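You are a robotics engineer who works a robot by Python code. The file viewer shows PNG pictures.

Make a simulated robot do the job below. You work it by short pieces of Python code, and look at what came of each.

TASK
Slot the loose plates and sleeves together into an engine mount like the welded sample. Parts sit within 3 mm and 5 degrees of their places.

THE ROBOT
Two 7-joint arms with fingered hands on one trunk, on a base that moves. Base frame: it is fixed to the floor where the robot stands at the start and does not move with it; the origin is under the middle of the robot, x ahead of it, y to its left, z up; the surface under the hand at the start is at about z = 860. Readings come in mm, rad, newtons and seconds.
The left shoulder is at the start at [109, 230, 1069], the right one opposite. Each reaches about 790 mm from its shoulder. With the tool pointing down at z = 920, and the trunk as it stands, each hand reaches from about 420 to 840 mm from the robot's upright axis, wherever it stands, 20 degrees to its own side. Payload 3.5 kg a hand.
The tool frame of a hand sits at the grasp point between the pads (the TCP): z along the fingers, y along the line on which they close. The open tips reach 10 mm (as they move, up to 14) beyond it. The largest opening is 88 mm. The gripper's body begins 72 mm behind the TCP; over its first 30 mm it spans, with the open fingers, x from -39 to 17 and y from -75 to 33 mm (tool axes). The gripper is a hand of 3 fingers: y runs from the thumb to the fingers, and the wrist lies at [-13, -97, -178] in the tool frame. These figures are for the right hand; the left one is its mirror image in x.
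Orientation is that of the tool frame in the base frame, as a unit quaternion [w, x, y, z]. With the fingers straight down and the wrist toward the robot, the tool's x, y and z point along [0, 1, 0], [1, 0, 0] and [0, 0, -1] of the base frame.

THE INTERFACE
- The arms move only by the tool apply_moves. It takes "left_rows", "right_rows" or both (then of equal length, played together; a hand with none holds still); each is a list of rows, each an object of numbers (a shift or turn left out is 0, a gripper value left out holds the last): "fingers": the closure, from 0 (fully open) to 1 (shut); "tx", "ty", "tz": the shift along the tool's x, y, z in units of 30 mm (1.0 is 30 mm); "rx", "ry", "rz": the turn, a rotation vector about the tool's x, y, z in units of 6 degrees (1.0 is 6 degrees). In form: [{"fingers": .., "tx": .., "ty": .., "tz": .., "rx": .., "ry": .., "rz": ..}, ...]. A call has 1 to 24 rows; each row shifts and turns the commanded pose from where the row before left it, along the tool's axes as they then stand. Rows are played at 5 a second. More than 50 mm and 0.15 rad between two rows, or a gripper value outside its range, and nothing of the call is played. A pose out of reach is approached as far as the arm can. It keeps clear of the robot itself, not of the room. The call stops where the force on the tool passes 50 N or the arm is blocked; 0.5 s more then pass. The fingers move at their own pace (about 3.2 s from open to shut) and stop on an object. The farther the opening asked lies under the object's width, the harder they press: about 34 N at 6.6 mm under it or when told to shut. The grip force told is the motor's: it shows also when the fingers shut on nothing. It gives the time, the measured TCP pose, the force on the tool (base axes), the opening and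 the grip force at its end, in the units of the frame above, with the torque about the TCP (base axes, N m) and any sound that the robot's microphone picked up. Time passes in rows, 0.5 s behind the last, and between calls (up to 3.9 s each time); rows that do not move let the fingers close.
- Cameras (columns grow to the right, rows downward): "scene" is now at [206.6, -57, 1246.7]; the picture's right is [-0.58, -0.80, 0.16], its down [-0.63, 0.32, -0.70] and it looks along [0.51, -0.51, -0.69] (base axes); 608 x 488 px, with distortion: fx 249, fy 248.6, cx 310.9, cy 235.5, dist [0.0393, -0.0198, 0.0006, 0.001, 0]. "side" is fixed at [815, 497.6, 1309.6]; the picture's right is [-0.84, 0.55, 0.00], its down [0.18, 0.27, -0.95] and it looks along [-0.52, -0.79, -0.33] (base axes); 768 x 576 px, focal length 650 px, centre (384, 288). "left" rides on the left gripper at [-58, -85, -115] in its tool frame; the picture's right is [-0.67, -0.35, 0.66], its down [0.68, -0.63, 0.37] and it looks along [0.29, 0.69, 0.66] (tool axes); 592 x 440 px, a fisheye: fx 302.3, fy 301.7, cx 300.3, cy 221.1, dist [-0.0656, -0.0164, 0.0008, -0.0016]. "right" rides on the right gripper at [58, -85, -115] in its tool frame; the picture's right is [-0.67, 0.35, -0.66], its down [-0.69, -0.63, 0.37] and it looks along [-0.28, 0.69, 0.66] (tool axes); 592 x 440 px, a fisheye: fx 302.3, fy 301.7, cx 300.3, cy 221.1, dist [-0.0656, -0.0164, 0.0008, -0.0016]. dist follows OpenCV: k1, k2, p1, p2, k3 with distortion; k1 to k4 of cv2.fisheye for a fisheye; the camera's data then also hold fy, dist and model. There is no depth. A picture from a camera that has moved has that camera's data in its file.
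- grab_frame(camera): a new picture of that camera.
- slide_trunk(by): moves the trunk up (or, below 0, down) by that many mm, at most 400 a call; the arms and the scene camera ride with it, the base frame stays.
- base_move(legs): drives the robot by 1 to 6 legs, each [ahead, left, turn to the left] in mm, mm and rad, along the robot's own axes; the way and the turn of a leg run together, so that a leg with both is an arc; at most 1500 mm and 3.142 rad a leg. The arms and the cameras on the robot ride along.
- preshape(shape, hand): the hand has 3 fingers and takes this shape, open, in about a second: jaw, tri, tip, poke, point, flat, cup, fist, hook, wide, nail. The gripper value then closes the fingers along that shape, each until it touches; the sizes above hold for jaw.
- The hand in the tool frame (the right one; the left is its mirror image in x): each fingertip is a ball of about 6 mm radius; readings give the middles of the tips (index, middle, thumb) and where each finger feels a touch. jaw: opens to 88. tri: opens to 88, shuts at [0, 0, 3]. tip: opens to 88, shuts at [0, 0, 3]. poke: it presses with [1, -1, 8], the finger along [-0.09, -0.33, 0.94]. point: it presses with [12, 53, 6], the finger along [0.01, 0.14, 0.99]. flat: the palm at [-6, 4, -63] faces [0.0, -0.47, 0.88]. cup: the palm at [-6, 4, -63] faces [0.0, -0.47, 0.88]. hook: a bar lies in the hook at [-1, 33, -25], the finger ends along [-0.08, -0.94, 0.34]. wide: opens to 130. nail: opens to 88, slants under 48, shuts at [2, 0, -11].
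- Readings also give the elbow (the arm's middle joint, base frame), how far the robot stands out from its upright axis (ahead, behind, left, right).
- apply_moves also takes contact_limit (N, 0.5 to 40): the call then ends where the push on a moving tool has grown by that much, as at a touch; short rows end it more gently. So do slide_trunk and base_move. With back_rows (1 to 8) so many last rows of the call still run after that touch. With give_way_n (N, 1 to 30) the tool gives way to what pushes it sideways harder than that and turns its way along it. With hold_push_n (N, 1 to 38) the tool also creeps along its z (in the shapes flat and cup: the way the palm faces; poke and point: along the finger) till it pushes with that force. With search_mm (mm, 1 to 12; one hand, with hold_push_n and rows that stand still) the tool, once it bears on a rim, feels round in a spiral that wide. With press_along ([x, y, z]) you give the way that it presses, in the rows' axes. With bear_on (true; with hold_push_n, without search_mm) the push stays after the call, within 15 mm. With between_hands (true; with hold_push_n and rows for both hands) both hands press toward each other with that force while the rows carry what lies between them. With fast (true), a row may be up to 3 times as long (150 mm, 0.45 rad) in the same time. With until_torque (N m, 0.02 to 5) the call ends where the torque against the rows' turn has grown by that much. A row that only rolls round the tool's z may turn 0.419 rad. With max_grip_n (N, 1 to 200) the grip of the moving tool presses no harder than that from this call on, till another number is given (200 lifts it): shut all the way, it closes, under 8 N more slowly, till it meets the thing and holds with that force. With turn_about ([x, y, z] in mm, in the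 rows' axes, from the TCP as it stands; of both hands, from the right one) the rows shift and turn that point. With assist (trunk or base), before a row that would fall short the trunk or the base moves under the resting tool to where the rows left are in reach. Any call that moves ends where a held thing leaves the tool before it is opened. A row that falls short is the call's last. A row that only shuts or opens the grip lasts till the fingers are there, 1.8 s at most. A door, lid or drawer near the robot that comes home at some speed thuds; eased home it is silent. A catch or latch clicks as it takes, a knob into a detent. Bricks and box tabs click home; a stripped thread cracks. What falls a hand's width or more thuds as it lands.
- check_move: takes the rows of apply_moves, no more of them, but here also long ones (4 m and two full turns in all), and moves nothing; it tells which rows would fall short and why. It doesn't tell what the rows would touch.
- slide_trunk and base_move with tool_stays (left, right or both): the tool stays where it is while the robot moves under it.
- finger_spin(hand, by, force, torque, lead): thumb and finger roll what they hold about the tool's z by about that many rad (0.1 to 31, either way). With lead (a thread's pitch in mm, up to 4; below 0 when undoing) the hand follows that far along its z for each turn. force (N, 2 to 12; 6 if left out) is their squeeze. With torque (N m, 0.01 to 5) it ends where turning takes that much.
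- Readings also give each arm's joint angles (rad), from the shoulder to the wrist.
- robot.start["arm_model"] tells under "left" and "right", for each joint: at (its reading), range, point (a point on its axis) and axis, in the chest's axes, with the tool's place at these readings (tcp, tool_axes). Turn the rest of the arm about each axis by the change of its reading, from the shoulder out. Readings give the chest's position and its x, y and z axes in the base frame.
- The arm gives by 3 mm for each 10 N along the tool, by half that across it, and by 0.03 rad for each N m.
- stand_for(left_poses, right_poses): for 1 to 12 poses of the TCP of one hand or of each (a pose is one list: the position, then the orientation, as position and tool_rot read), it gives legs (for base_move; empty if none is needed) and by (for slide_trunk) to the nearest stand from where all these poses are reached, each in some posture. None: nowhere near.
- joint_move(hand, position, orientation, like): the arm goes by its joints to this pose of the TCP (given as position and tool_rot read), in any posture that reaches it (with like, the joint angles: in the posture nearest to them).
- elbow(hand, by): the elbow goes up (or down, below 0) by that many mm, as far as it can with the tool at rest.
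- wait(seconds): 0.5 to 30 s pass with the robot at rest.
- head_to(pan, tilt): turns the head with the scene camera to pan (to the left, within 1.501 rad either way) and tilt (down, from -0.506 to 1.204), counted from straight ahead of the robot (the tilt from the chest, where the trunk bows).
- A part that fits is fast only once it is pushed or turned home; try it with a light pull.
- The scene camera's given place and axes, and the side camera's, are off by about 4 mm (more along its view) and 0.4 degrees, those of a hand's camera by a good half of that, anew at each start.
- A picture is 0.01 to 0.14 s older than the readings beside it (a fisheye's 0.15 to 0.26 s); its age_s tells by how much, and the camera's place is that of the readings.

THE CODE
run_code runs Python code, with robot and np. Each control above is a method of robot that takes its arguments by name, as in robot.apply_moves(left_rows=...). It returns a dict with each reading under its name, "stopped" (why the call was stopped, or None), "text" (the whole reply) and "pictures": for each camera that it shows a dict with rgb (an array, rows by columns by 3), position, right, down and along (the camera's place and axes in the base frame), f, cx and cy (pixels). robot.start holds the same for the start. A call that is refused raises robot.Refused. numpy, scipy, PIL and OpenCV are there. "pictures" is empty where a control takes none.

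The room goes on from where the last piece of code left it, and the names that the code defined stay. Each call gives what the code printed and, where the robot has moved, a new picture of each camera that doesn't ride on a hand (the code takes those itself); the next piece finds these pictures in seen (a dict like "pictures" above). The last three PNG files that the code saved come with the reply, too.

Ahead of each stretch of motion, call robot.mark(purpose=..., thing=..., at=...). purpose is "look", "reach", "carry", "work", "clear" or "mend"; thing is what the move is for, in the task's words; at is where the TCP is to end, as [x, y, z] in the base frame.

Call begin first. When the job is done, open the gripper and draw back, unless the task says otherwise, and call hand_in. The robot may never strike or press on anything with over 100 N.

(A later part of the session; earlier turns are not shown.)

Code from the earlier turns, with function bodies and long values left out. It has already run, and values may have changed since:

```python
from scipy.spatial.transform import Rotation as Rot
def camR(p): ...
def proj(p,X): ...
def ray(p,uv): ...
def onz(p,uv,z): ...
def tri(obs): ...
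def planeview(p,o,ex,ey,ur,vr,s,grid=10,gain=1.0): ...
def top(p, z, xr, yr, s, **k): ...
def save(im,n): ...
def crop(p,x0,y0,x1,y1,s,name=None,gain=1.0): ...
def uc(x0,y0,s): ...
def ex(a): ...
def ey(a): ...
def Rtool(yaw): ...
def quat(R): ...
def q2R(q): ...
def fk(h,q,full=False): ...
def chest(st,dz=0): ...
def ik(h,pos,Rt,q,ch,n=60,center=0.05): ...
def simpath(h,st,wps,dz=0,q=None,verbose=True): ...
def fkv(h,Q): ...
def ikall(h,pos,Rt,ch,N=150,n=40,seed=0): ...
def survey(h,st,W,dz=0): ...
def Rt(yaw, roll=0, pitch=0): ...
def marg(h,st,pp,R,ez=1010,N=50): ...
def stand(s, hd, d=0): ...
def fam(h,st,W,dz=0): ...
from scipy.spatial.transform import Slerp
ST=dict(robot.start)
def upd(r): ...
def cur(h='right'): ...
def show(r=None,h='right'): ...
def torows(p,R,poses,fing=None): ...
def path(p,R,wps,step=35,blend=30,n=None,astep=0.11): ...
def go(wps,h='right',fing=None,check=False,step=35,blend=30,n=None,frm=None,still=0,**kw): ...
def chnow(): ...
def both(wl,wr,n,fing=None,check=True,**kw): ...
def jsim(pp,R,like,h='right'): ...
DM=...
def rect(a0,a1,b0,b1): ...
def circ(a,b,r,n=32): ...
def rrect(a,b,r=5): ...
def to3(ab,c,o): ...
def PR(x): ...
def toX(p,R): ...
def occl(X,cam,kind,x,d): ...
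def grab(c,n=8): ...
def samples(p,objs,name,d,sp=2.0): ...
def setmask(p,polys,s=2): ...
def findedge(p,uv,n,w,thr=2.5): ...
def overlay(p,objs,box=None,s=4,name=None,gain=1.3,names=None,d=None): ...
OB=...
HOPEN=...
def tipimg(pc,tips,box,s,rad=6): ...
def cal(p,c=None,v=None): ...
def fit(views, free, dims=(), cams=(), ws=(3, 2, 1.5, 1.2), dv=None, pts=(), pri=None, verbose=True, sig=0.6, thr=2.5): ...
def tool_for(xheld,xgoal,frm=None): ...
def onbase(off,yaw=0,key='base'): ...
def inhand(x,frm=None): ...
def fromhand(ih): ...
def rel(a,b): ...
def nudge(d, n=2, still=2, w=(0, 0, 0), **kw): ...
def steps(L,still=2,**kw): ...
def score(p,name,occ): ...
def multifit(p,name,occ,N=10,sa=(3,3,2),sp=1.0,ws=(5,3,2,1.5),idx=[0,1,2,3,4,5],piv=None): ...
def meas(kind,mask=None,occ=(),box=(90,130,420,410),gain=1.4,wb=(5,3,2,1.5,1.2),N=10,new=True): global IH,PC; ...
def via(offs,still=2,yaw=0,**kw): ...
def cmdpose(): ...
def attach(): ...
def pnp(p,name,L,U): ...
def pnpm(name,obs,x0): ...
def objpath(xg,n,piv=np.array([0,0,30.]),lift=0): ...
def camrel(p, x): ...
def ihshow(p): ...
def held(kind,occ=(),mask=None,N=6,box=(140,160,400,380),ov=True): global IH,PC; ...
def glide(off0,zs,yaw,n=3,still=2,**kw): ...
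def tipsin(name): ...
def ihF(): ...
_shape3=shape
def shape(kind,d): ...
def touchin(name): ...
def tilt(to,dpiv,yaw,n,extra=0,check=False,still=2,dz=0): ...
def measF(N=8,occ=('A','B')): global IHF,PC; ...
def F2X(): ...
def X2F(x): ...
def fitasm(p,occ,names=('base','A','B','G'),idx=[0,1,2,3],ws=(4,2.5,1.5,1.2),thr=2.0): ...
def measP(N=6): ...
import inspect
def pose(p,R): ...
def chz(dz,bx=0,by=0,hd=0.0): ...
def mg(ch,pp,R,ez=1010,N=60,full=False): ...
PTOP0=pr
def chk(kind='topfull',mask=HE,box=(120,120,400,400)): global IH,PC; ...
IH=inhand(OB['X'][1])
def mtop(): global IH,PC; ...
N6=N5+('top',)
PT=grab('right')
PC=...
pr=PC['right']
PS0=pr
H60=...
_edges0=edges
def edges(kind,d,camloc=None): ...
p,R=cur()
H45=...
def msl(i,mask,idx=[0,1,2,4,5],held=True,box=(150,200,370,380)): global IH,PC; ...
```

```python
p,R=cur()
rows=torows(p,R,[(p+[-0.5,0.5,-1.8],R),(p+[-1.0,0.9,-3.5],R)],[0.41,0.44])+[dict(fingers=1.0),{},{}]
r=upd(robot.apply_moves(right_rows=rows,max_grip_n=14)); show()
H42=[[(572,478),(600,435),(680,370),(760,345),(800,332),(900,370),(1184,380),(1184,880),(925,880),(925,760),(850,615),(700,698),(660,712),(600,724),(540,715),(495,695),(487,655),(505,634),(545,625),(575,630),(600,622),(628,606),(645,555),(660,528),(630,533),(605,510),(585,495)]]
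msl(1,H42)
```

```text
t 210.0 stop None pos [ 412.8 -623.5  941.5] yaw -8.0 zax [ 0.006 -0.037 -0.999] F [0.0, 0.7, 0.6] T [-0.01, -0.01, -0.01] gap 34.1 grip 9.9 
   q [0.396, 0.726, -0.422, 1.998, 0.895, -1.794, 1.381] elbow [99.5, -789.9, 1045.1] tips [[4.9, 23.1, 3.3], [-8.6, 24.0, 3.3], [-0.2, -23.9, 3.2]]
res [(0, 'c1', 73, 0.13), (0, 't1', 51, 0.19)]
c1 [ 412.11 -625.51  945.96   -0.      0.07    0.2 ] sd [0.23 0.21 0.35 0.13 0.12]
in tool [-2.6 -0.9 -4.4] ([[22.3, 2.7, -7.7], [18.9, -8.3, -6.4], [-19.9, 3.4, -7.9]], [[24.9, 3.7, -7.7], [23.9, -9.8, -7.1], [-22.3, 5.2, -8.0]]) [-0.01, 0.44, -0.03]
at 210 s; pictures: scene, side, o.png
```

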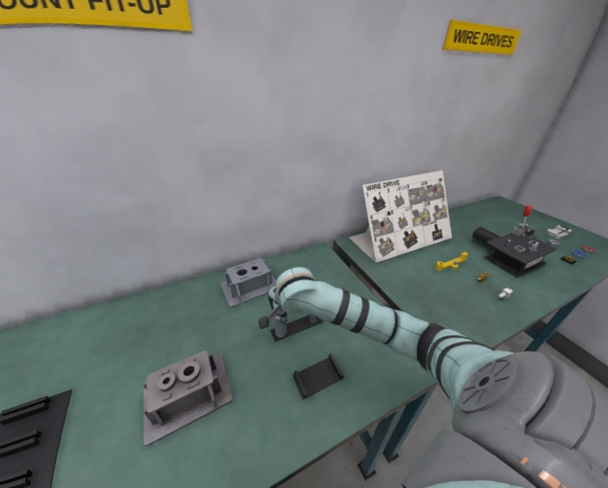

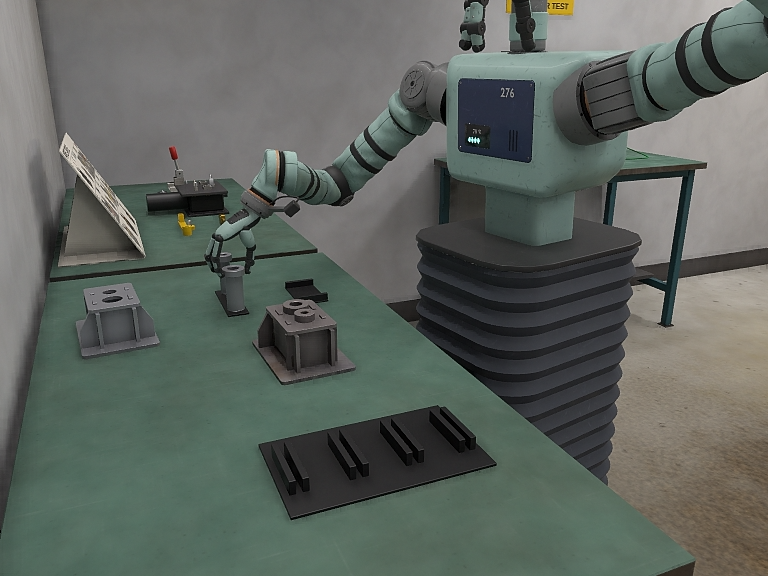

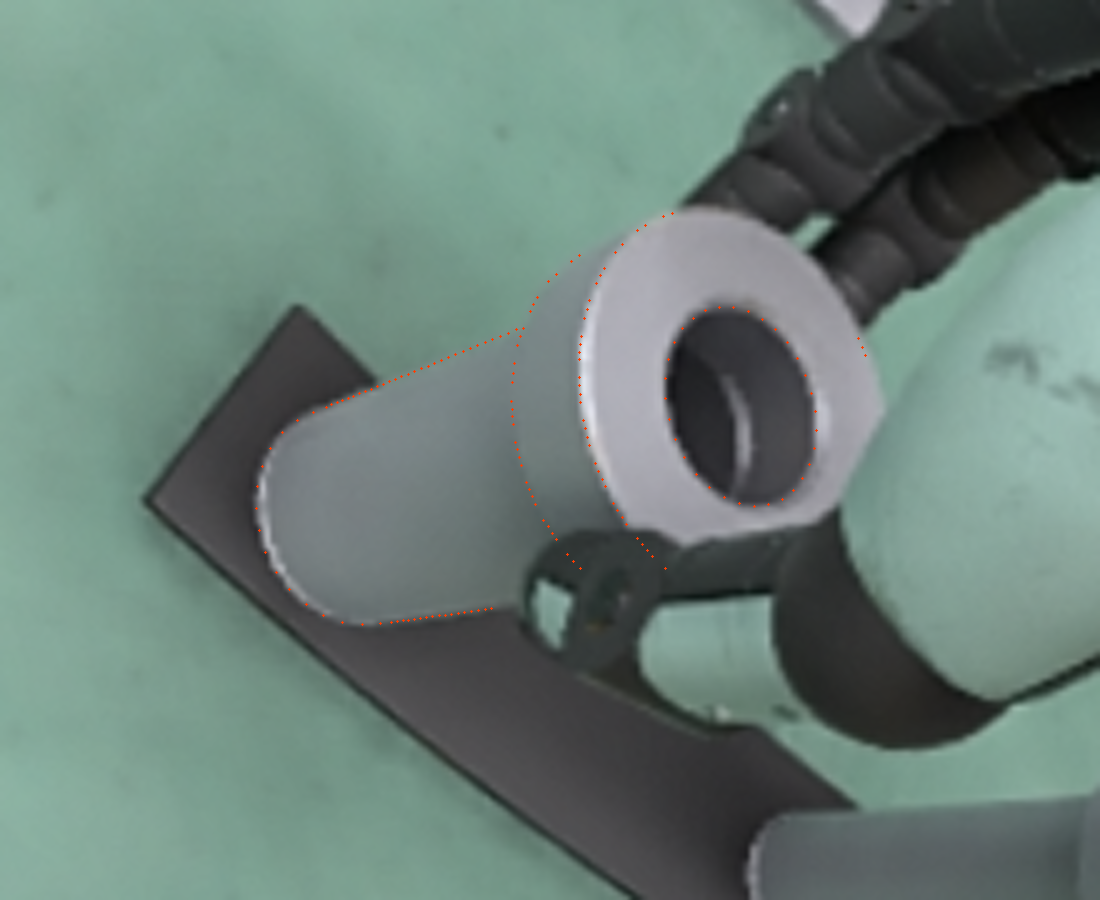

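```python
H42=[[(568,480),(600,435),(680,370),(760,345),(800,332),(900,370),(1184,380),(1184,880),(925,880),(925,760),(850,615),(700,698),(660,706),(600,700),(570,695),(520,668),(504,640),(512,614),(535,606),(575,610),(625,603),(648,560),(660,528),(648,535),(620,500),(595,485)]]
setmask(PT,[HOPEN]); fitasm(PT,[],names=N6,ws=(5,3,2,1.5,1.2)); 
OB['base'][1][:]=[628.2,-632.2,866.3,-6.05,-0.2,0.1]; attach()
def toolsl(i,off,tilt=(0,0)):
    # tool pose that brings the sleeve's top to a base-local point, upright, with the least turn
    p,R=cur(); o,Ro=PR(OB['c%d'%i][1]); b,Rb=PR(OB['base'][1]); z=Rb@np.array([tilt[0],tilt[1],1.]); z/=np.linalg.norm(z)
    v=np.cross(Ro[:,2],z); dR=Rot.from_rotvec(v).as_matrix()
    return b+Rb@np.array(off,float)+dR@(p-o),dR@R
robot.mark(purpose='carry',thing='large sleeve',at=[float(v) for v in toolsl(1,[0,20,82])[0]])
p,R=cur()
go([(p+[0,0,14],R)],n=4,still=2)
msl(1,H42)
```

```text
asm [ 627.53 -632.55  866.95   -5.99   -0.21    0.51] 941 0.19
t 211.3 stop None pos [ 412.7 -623.2  954.8] yaw -8.0 zax [ 0.009 -0.037 -0.999] F [-0.5, -0.2, -3.6] T [0.05, 0.0, 0.02] gap 33.2 grip 14.5 
   q [0.412, 0.73, -0.403, 2.023, 0.941, -1.848, 1.401] elbow [98.7, -791.1, 1047.6] tips [[6.0, 22.2, 3.0], [-8.3, 22.4, 4.2], [-0.1, -24.8, 2.0]]
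res [(0, 'c1', 84, 0.29), (0, 't1', 53, 0.16)]
c1 [ 409.95 -624.34  960.09    0.     -0.32    0.5 ] sd [0.23 0.19 0.33 0.13 0.11]
in tool [-2.3 -1.9 -4.9] ([[21.7, 4.0, -7.5], [20.1, -8.9, -8.0], [-18.8, 3.5, -8.5]], [[25.0, 4.5, -8.0], [23.2, -9.7, -8.6], [-22.4, 5.0, -7.2]]) [-0.08, -0.22, -3.54]
at 211 s; pictures: scene, side, o.png
```

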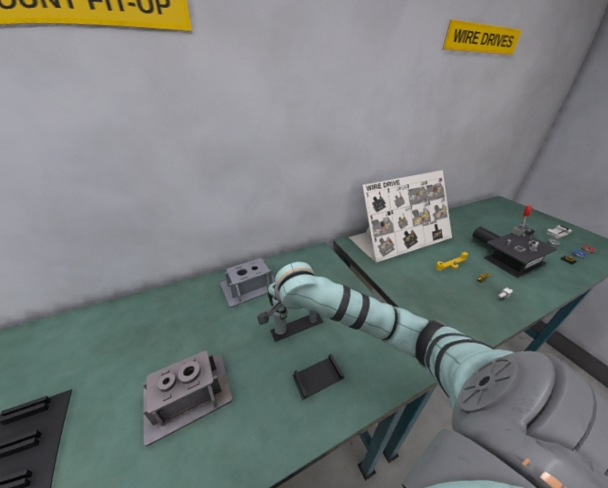

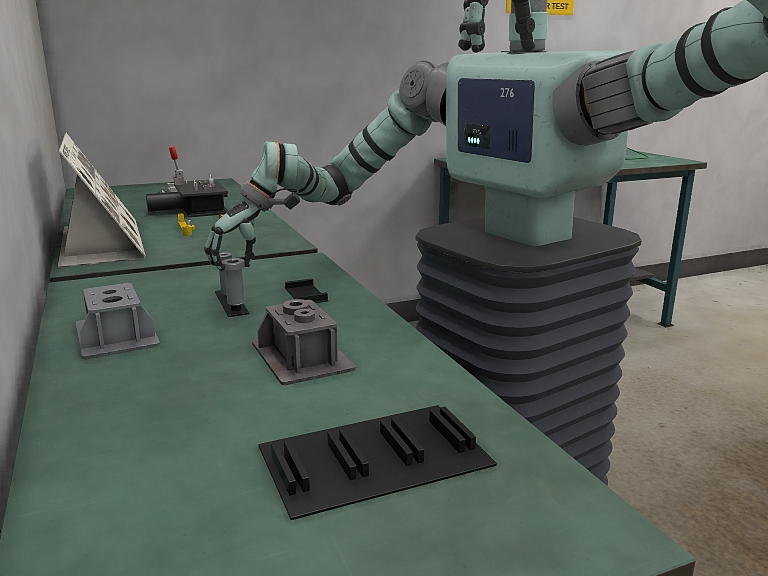

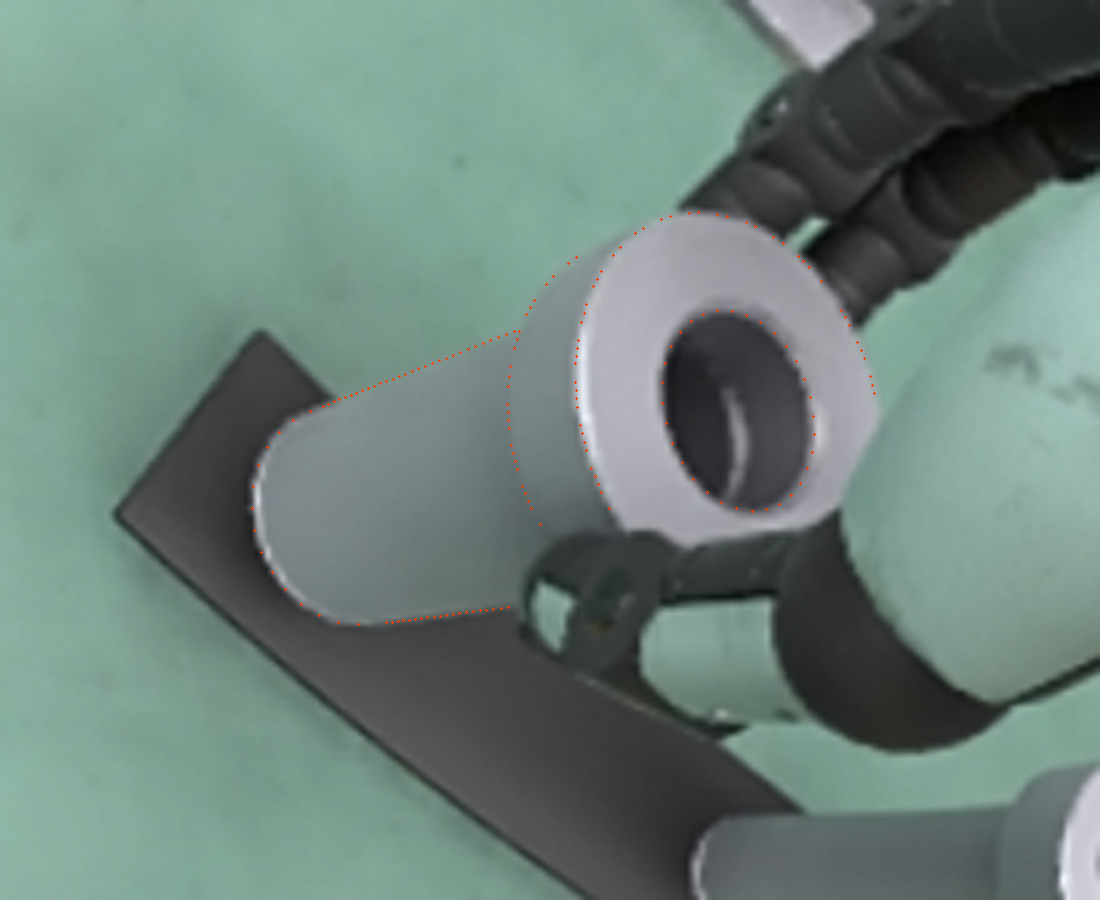

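```python
p,R=cur(); t=toolsl(1,[0,20,66+84+9]); print(t[0])
top_=p+[0,0,84]
ps=[(p+[0,0,z],R) for z in [3,9,18,28,39,51,63]]
ps+=[(p+[2,0,74],R),(p+[10,0.5,82],R)]
a=p+[10,0.5,82]; b=t[0]+[-12,-0.5,14]
sl=Slerp([0,1],Rot.from_matrix([R,t[1]]))
for u in np.cumsum([16,22,26,28,28,26,22,16])/184: ps.append((a+(b-a)*u+[0,0,5*np.sin(np.pi*u)],sl(min(u,1)).as_matrix()))
ps+=[(t[0]+[-3,0,9],t[1]),(t[0]+[0,0,3],t[1]),t,t,t]
rows=torows(p,R,ps); c=robot.check_move(right_rows=rows)['text']; print(len(rows),c)
def msa(i,mask,box=(70,170,370,430)):
    msl(i,mask); pr=PC['right']; c,t='c%d'%i,'t%d'%i
    fitasm(pr,[c,t],names=N6,ws=(5,3,2,1.5,1.2))
    for k in range(2):
        o,Ro=PR(OB[c][1]); b,Rb=PR(OB['base'][1]); h=[0,[20,-22][i-1],0]
        print('top',(Rb.T@(o-b)-h).round(2),'bottom',(Rb.T@(o-83*Ro[:,2]-b)-h).round(2))
        if k==0: fitasm(pr,[c,t],names=N6,idx=[0,1,2,3,4,5],ws=(1.5,1.2,1.2))
    overlay(pr,{k:OB[k] for k in N6+(c,t)},box=box,s=4.5,name='o.png',gain=1.5)
    OB['base'][1][4:]=[-0.2,0.15]; fitasm(pr,[c,t],names=N6,ws=(1.5,1.2))
if 'every row' in c:
    r=upd(robot.apply_moves(right_rows=rows)); show()
    msa(1,H42)
```

```text
[ 632.46549866 -611.43087948 1020.02767749]
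22 every row is in reach
right fingertips at the last pose, as now bent (base frame): [[655.0, -608.0, 1018.0], [654.0, -623.0, 1018.0], [608.0, -608.0, 1019.0]]
t 216.4 stop None pos [ 633.1 -611.4 1020. ] yaw -8.0 zax [ 0.005 -0.043 -0.999] F [0.0, 0.9, -3.0] T [-0.03, -0.02, 0.01] gap 32.4 grip 14.5 
   q [1.11, 0.497, -0.473, 0.913, 0.894, -1.438, 0.915] elbow [256.0, -681.8, 1160.0] tips [[4.2, 22.7, 3.2], [-8.3, 22.4, 4.2], [-0.3, -24.1, 2.7]]
res [(0, 'c1', 82, 0.25), (0, 't1', 53, 0.2)]
c1 [ 629.96 -613.59 1026.6    -0.     -0.95    1.06] sd [0.21 0.18 0.3  0.13 0.12]
in tool [-2.4 -1.8 -4.3] ([[21.5, 1.5, -8.7], [19.6, -8.0, -7.2], [-19.2, 4.2, -7.4]], [[25.1, 2.7, -7.9], [23.0, -9.7, -8.2], [-21.9, 4.8, -7.1]]) [-0.17, 0.27, -3.25]
asm [ 626.58 -632.19  869.02   -6.02   -0.2     0.1 ] 686 0.19
top [  1.96  -0.88 157.55] bottom [ 2.88  0.65 74.57]
asm [ 626.51 -631.87  869.01   -5.92   -0.07    0.49] 684 0.19
top [  1.72  -0.12 157.43] bottom [ 2.84  0.85 74.45]
asm [ 626.57 -632.13  869.05   -6.     -0.2     0.15] 687 0.2
at 216 s; pictures: scene, side, o.png
```

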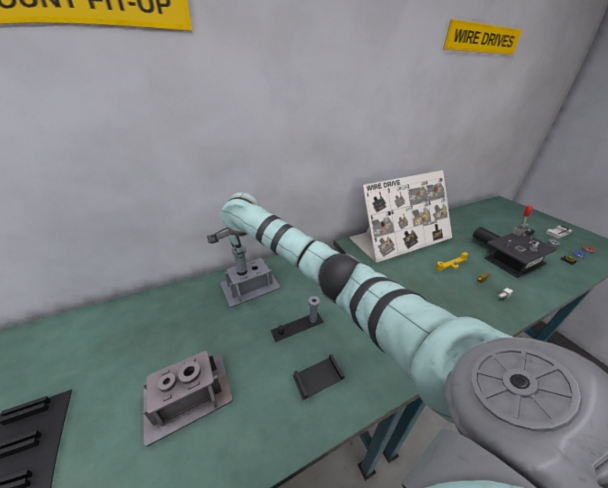

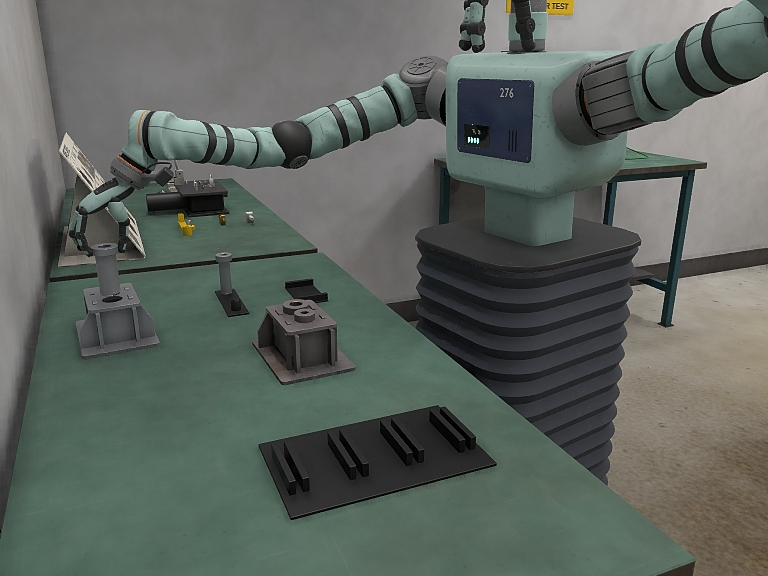

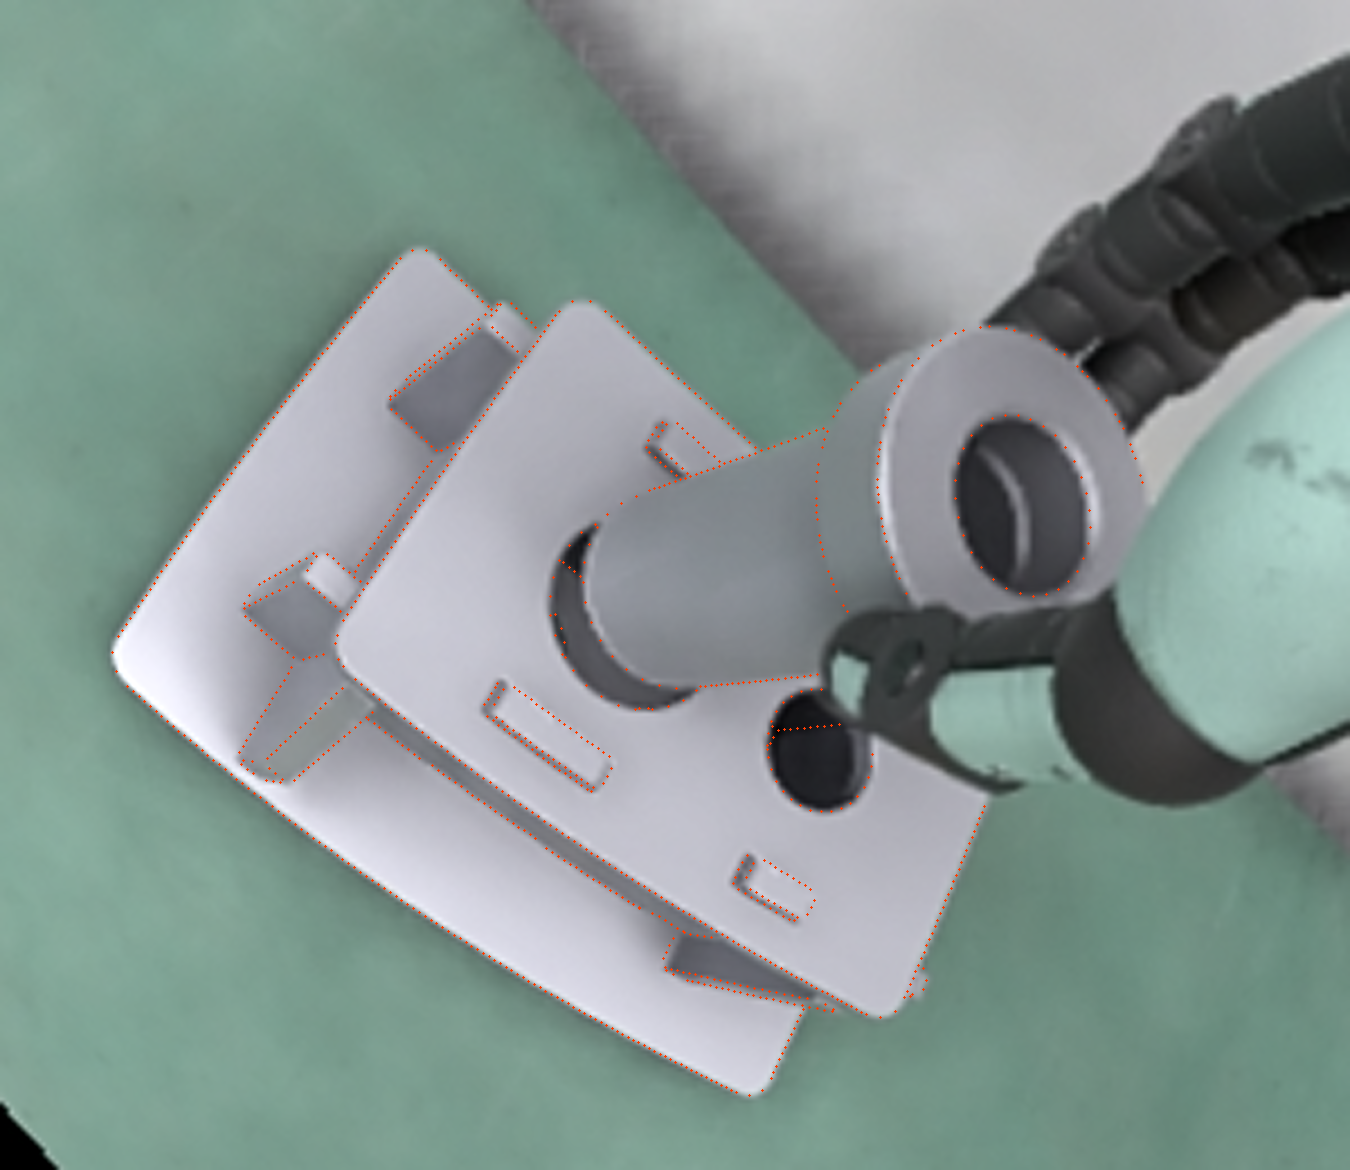

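```python
t=toolsl(1,[0,20,68.5+83]); print(t[0]-cur()[0])
go([t],n=3,still=2)
msa(1,H42)
```

```text
[-1.94487865  0.90029065 -6.08206005]
t 217.5 stop None pos [ 631.1 -611.5 1013.7] yaw -7.9 zax [-0.007 -0.059 -0.998] F [-0.3, -0.6, -3.8] T [0.0, -0.01, 0.0] gap 32.4 grip 14.2 
   q [1.107, 0.49, -0.48, 0.909, 0.887, -1.445, 0.918] elbow [257.4, -681.5, 1159.0] tips [[4.2, 22.7, 3.2], [-8.3, 22.4, 4.2], [-0.3, -24.1, 2.7]]
res [(0, 'c1', 79, 0.3), (0, 't1', 53, 0.2)]
c1 [ 627.49 -612.44 1018.38    0.07   -0.17    0.58] sd [0.22 0.2  0.32 0.14 0.12]
in tool [-3.1 -1.6 -4.2] ([[20.8, 2.9, -7.2], [19.3, -7.9, -7.3], [-19.9, 5.0, -7.4]], [[25.0, 3.4, -7.9], [23.0, -9.0, -8.0], [-21.9, 5.5, -7.1]]) [0.46, 0.27, -3.32]
asm [ 627.02 -631.42  866.85   -5.95   -0.2     0.15] 688 0.21
top [ -0.97  -0.67 151.49] bottom [-1.09 -0.02 68.49]
asm [ 626.94 -631.25  866.69   -5.91   -0.02    0.45] 687 0.2
top [ -1.34  -0.04 151.54] bottom [-1.2   0.18 68.54]
asm [ 627.01 -631.43  866.84   -5.95   -0.2     0.15] 690 0.2
at 218 s; pictures: scene, side, o.png
```

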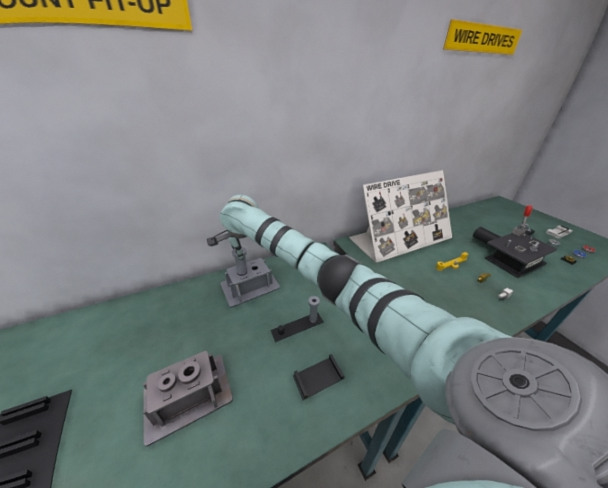

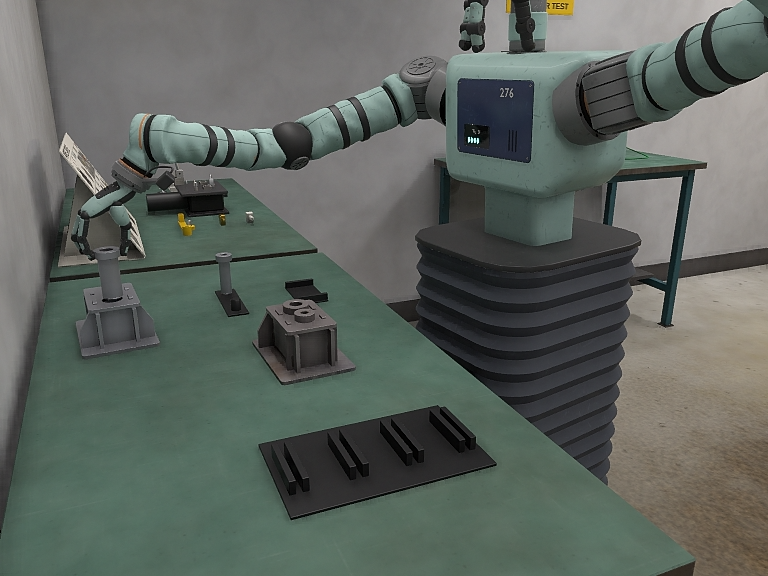

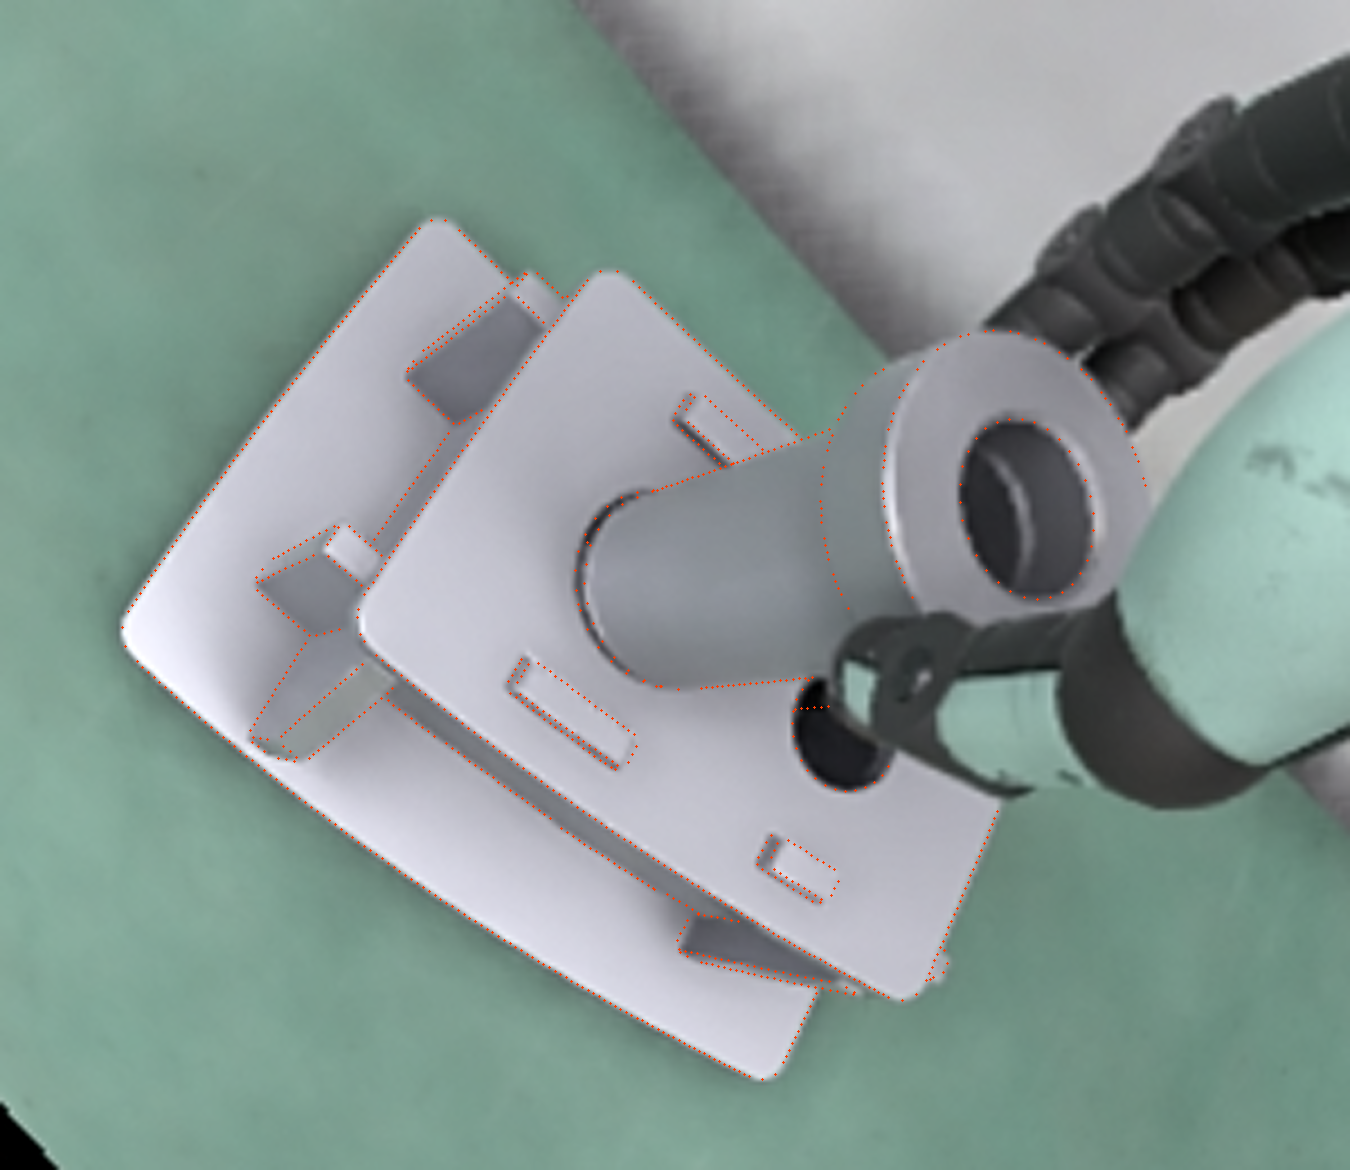

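```python
steps([[0.8,0,-1.0]]+[[0,0,-1.5]]*5+[[0,0,-3]]+[[0,0,-4.5]]*11+[[0,0,-3]],contact_limit=3)
msa(1,H42,box=(70,140,370,430))
```

```text
t 221.9 stop None pos [ 629.8 -610.2  950. ] yaw -7.9 zax [-0.007 -0.059 -0.998] F [0.4, -0.9, -3.5] T [-0.02, -0.01, -0.01] gap 32.6 grip 14.1 
   q [1.065, 0.436, -0.527, 0.777, 0.794, -1.241, 0.859] elbow [248.6, -666.5, 1137.6] tips [[5.3, 22.6, 3.4], [-9.2, 23.1, 2.2], [-0.3, -24.1, 2.7]]
res [(0, 'c1', 82, 0.17), (0, 't1', 12, 0.38)]
c1 [ 629.22 -611.17  955.42    0.07   -0.11   -1.77] sd [0.31 0.29 0.44 0.31 0.41]
in tool [-2.6 -1.  -4.1] ([[21.9, 4.7, -7.4], [19.7, -8.1, -6.9], [-19.1, 4.6, -6.7]], [[24.4, 4.3, -7.8], [22.9, -10.1, -6.2], [-22.6, 5.4, -6.7]]) [0.39, -0.84, -3.07]
asm [ 627.17 -631.47  867.39   -6.     -0.2     0.15] 830 0.19
top [ 0.22  0.64 87.97] bottom [ 0.36 -2.11  5.02]
asm [ 627.19 -631.36  867.43   -5.96   -0.23    0.27] 834 0.2
top [ 0.27  0.7  87.9 ] bottom [ 0.37 -2.21  4.95]
asm [ 627.18 -631.48  867.37   -6.     -0.2     0.15] 832 0.19
at 222 s; pictures: scene, side, o.png
```

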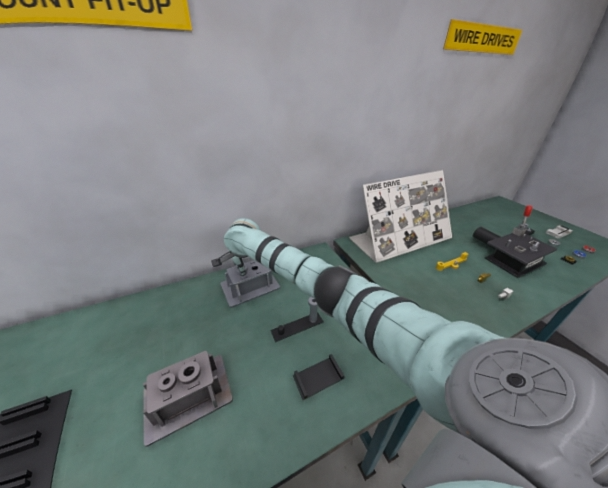

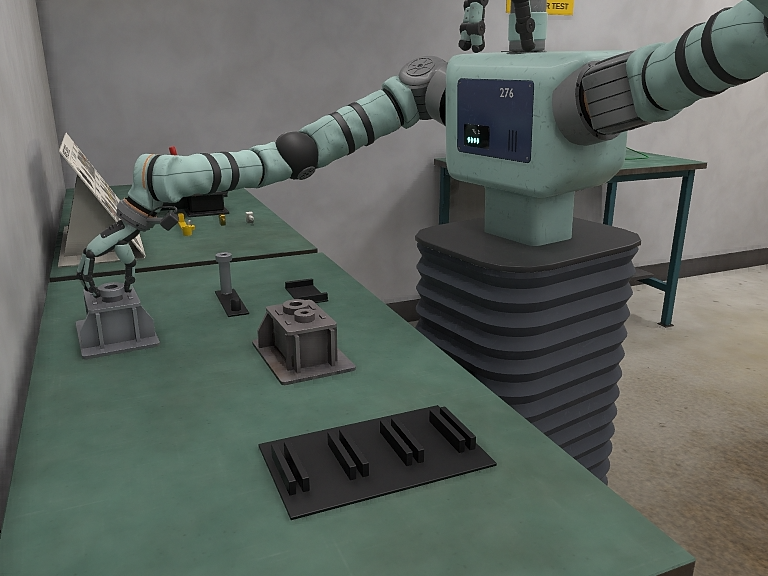

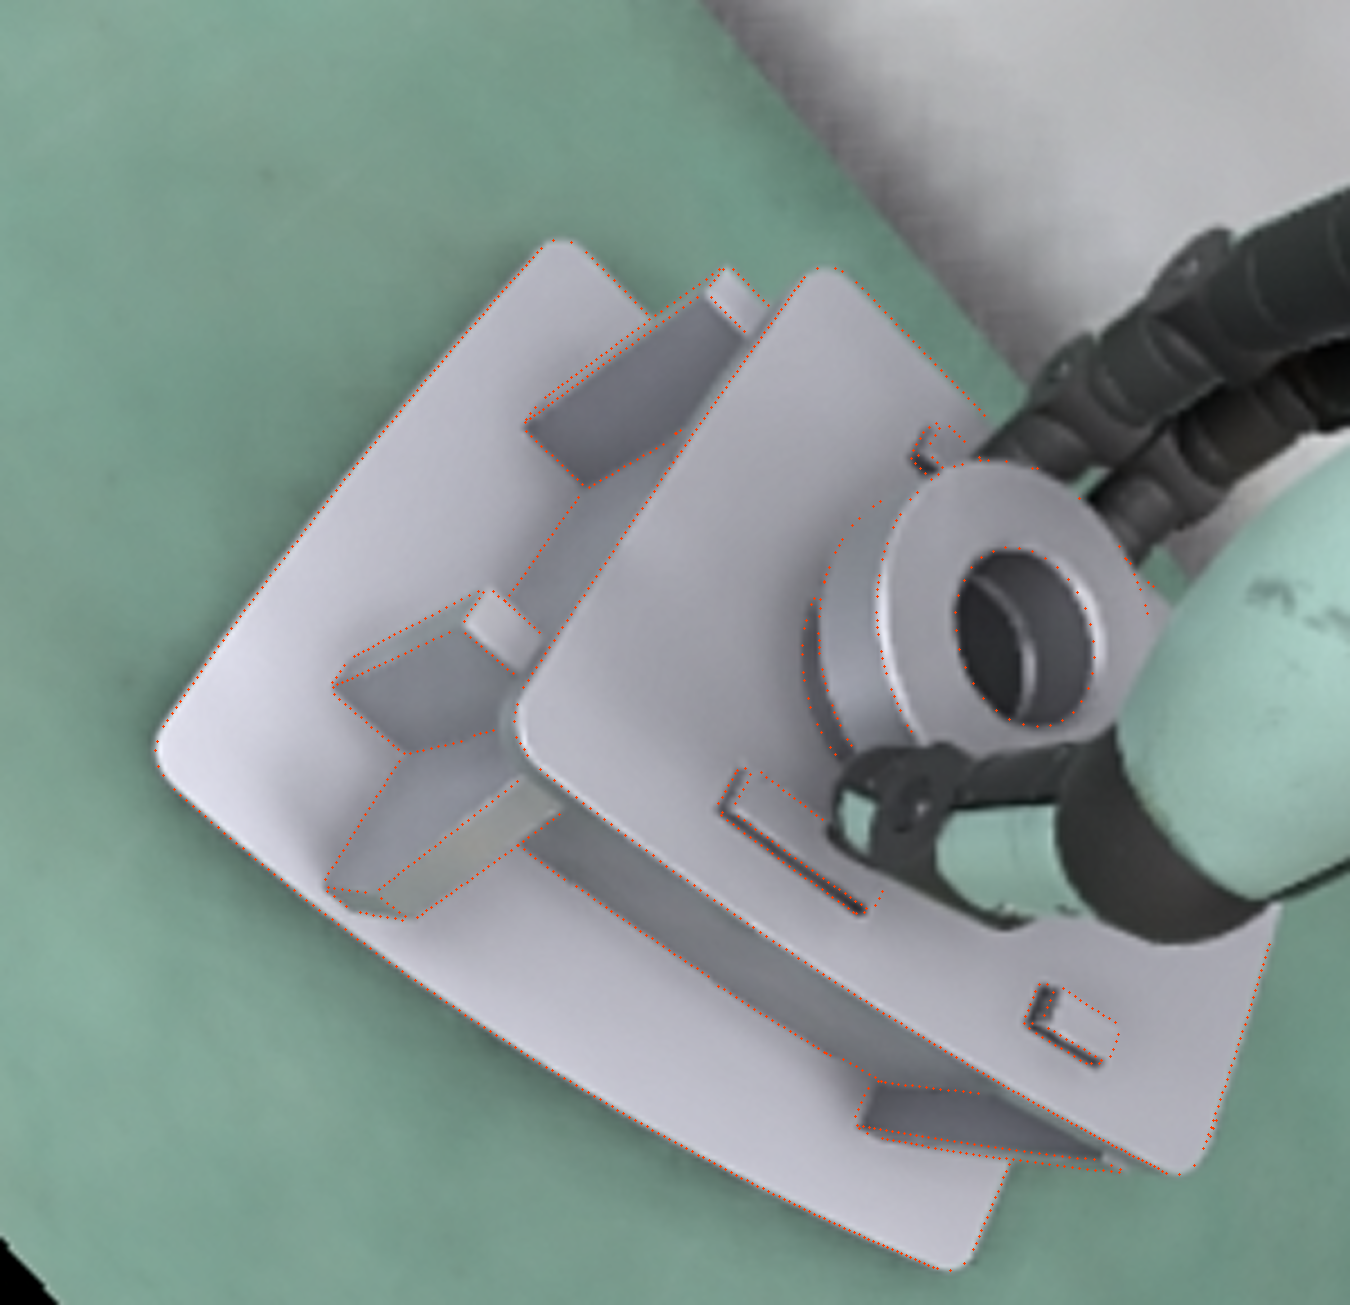

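```python
pr=PC['right']; xs=OB['c1'][1].copy()
for r0 in [-2,0,2]:
    OB['c1'][1][:]=xs; OB['c1'][1][5]=r0
    fit([(pr,['c1'],['t1'])],{'c1':[0,1,2,4,5]},ws=(2,1.5,1.2,1.2),thr=1.5)
xn=OB['c1'][1].copy()
OB['c1'][1][:]=[411.8,-624.86,946.89,0,0,0]
fit([(PS0,['c1'],['t1'])],{'c1':[0,1,2,4,5]},ws=(2,1.5,1.2,1.2),thr=1.5)
OB['c1'][1][:]=xn
print(rel('c1','base').round(2),ST['right_ft_torque'])
overlay(pr,{'c1':OB['c1']},box=(235,230,345,330),s=11,name='o.png',gain=1.5);
```

```text
res [(0, 'c1', 84, 0.18)]
c1 [ 629.25 -611.2   955.37    0.07   -0.46   -1.64] sd [0.33 0.31 0.48 0.51 0.52]
res [(0, 'c1', 77, 0.18)]
c1 [ 629.32 -611.31  955.12    0.07    0.13   -1.56] sd [0.34 0.32 0.5  0.64 0.56]
res [(0, 'c1', 77, 0.16)]
c1 [ 629.26 -611.23  955.24    0.07    0.13   -1.5 ] sd [0.34 0.32 0.5  0.63 0.55]
res [(0, 'c1', 96, 0.27)]
c1 [ 412.21 -625.2   946.29    0.     -0.05   -0.6 ] sd [0.41 0.39 0.69 0.57 0.61]
[ 0.25 20.58 87.82  6.06  0.34 -1.63] [-0.02, -0.01, -0.01]
at 222 s; pictures: o.png
```

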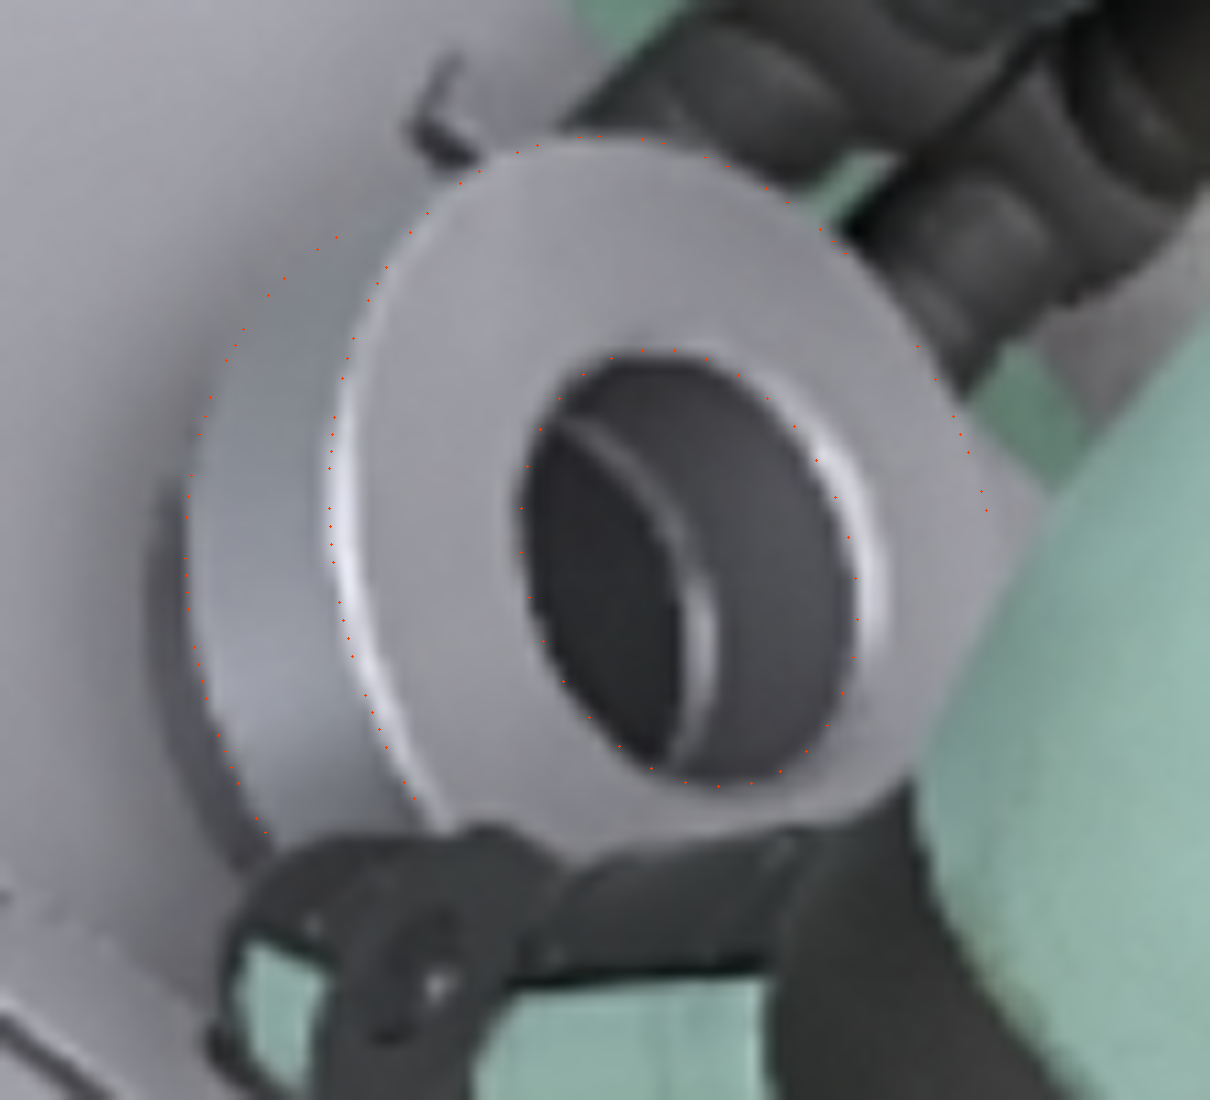

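```python
steps([[0.2,-0.7,-0.8],[0.1,-0.5,-1.0]]+[[0,0,-1.2]]*5,contact_limit=3)
msa(1,H42,box=(70,140,370,430)); print(ST['right_touch'])
```

```text
t 224.0 stop stopped in row 8 (right hand): the force on the tool changed by as much as was asked; the commanded pose now lies on the row's line, as far along as the tool got pos [ 631.1 -611.7  946.1] yaw -8.0 zax [-0.01  -0.056 -0.998] F [0.9, 1.0, -3.1] T [0.01, -0.01, -0.04] gap 32.6 grip 14.2 
   q [1.063, 0.433, -0.529, 0.761, 0.789, -1.222, 0.85] elbow [252.6, -667.3, 1140.8] tips [[5.3, 22.6, 3.4], [-9.2, 23.1, 2.2], [0.8, -23.8, 3.4]]
res [(0, 'c1', 80, 0.23), (0, 't1', 11, 0.74)]
c1 [ 629.53 -614.82  949.77    0.06   -0.3    -0.51] sd [0.32 0.31 0.46 0.3  0.4 ]
in tool [-2.7 -0.7 -3.8] ([[21.6, 4.6, -7.8], [19.6, -8.7, -6.7], [-19.7, 5.2, -6.3]], [[24.1, 4.3, -7.6], [22.6, -10.1, -5.7], [-22.5, 6.4, -7.2]]) [0.39, -0.84, -3.07]
asm [ 627.39 -633.67  867.56   -6.03   -0.2     0.15] 861 0.24
top [ 0.44 -0.82 82.16] bottom [ 0.66 -1.72 -0.83]
asm [ 627.44 -633.5   867.83   -5.96   -0.34    0.26] 850 0.2
top [ 0.63 -0.84 81.86] bottom [ 0.65 -1.89 -1.13]
asm [ 627.38 -633.66  867.57   -6.03   -0.2     0.15] 858 0.24
[[5.3, 20.1, 3.6], [-8.2, 20.0, 3.1], [-0.1, -20.9, 2.5]]
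at 224 s; pictures: scene, side, o.png
```

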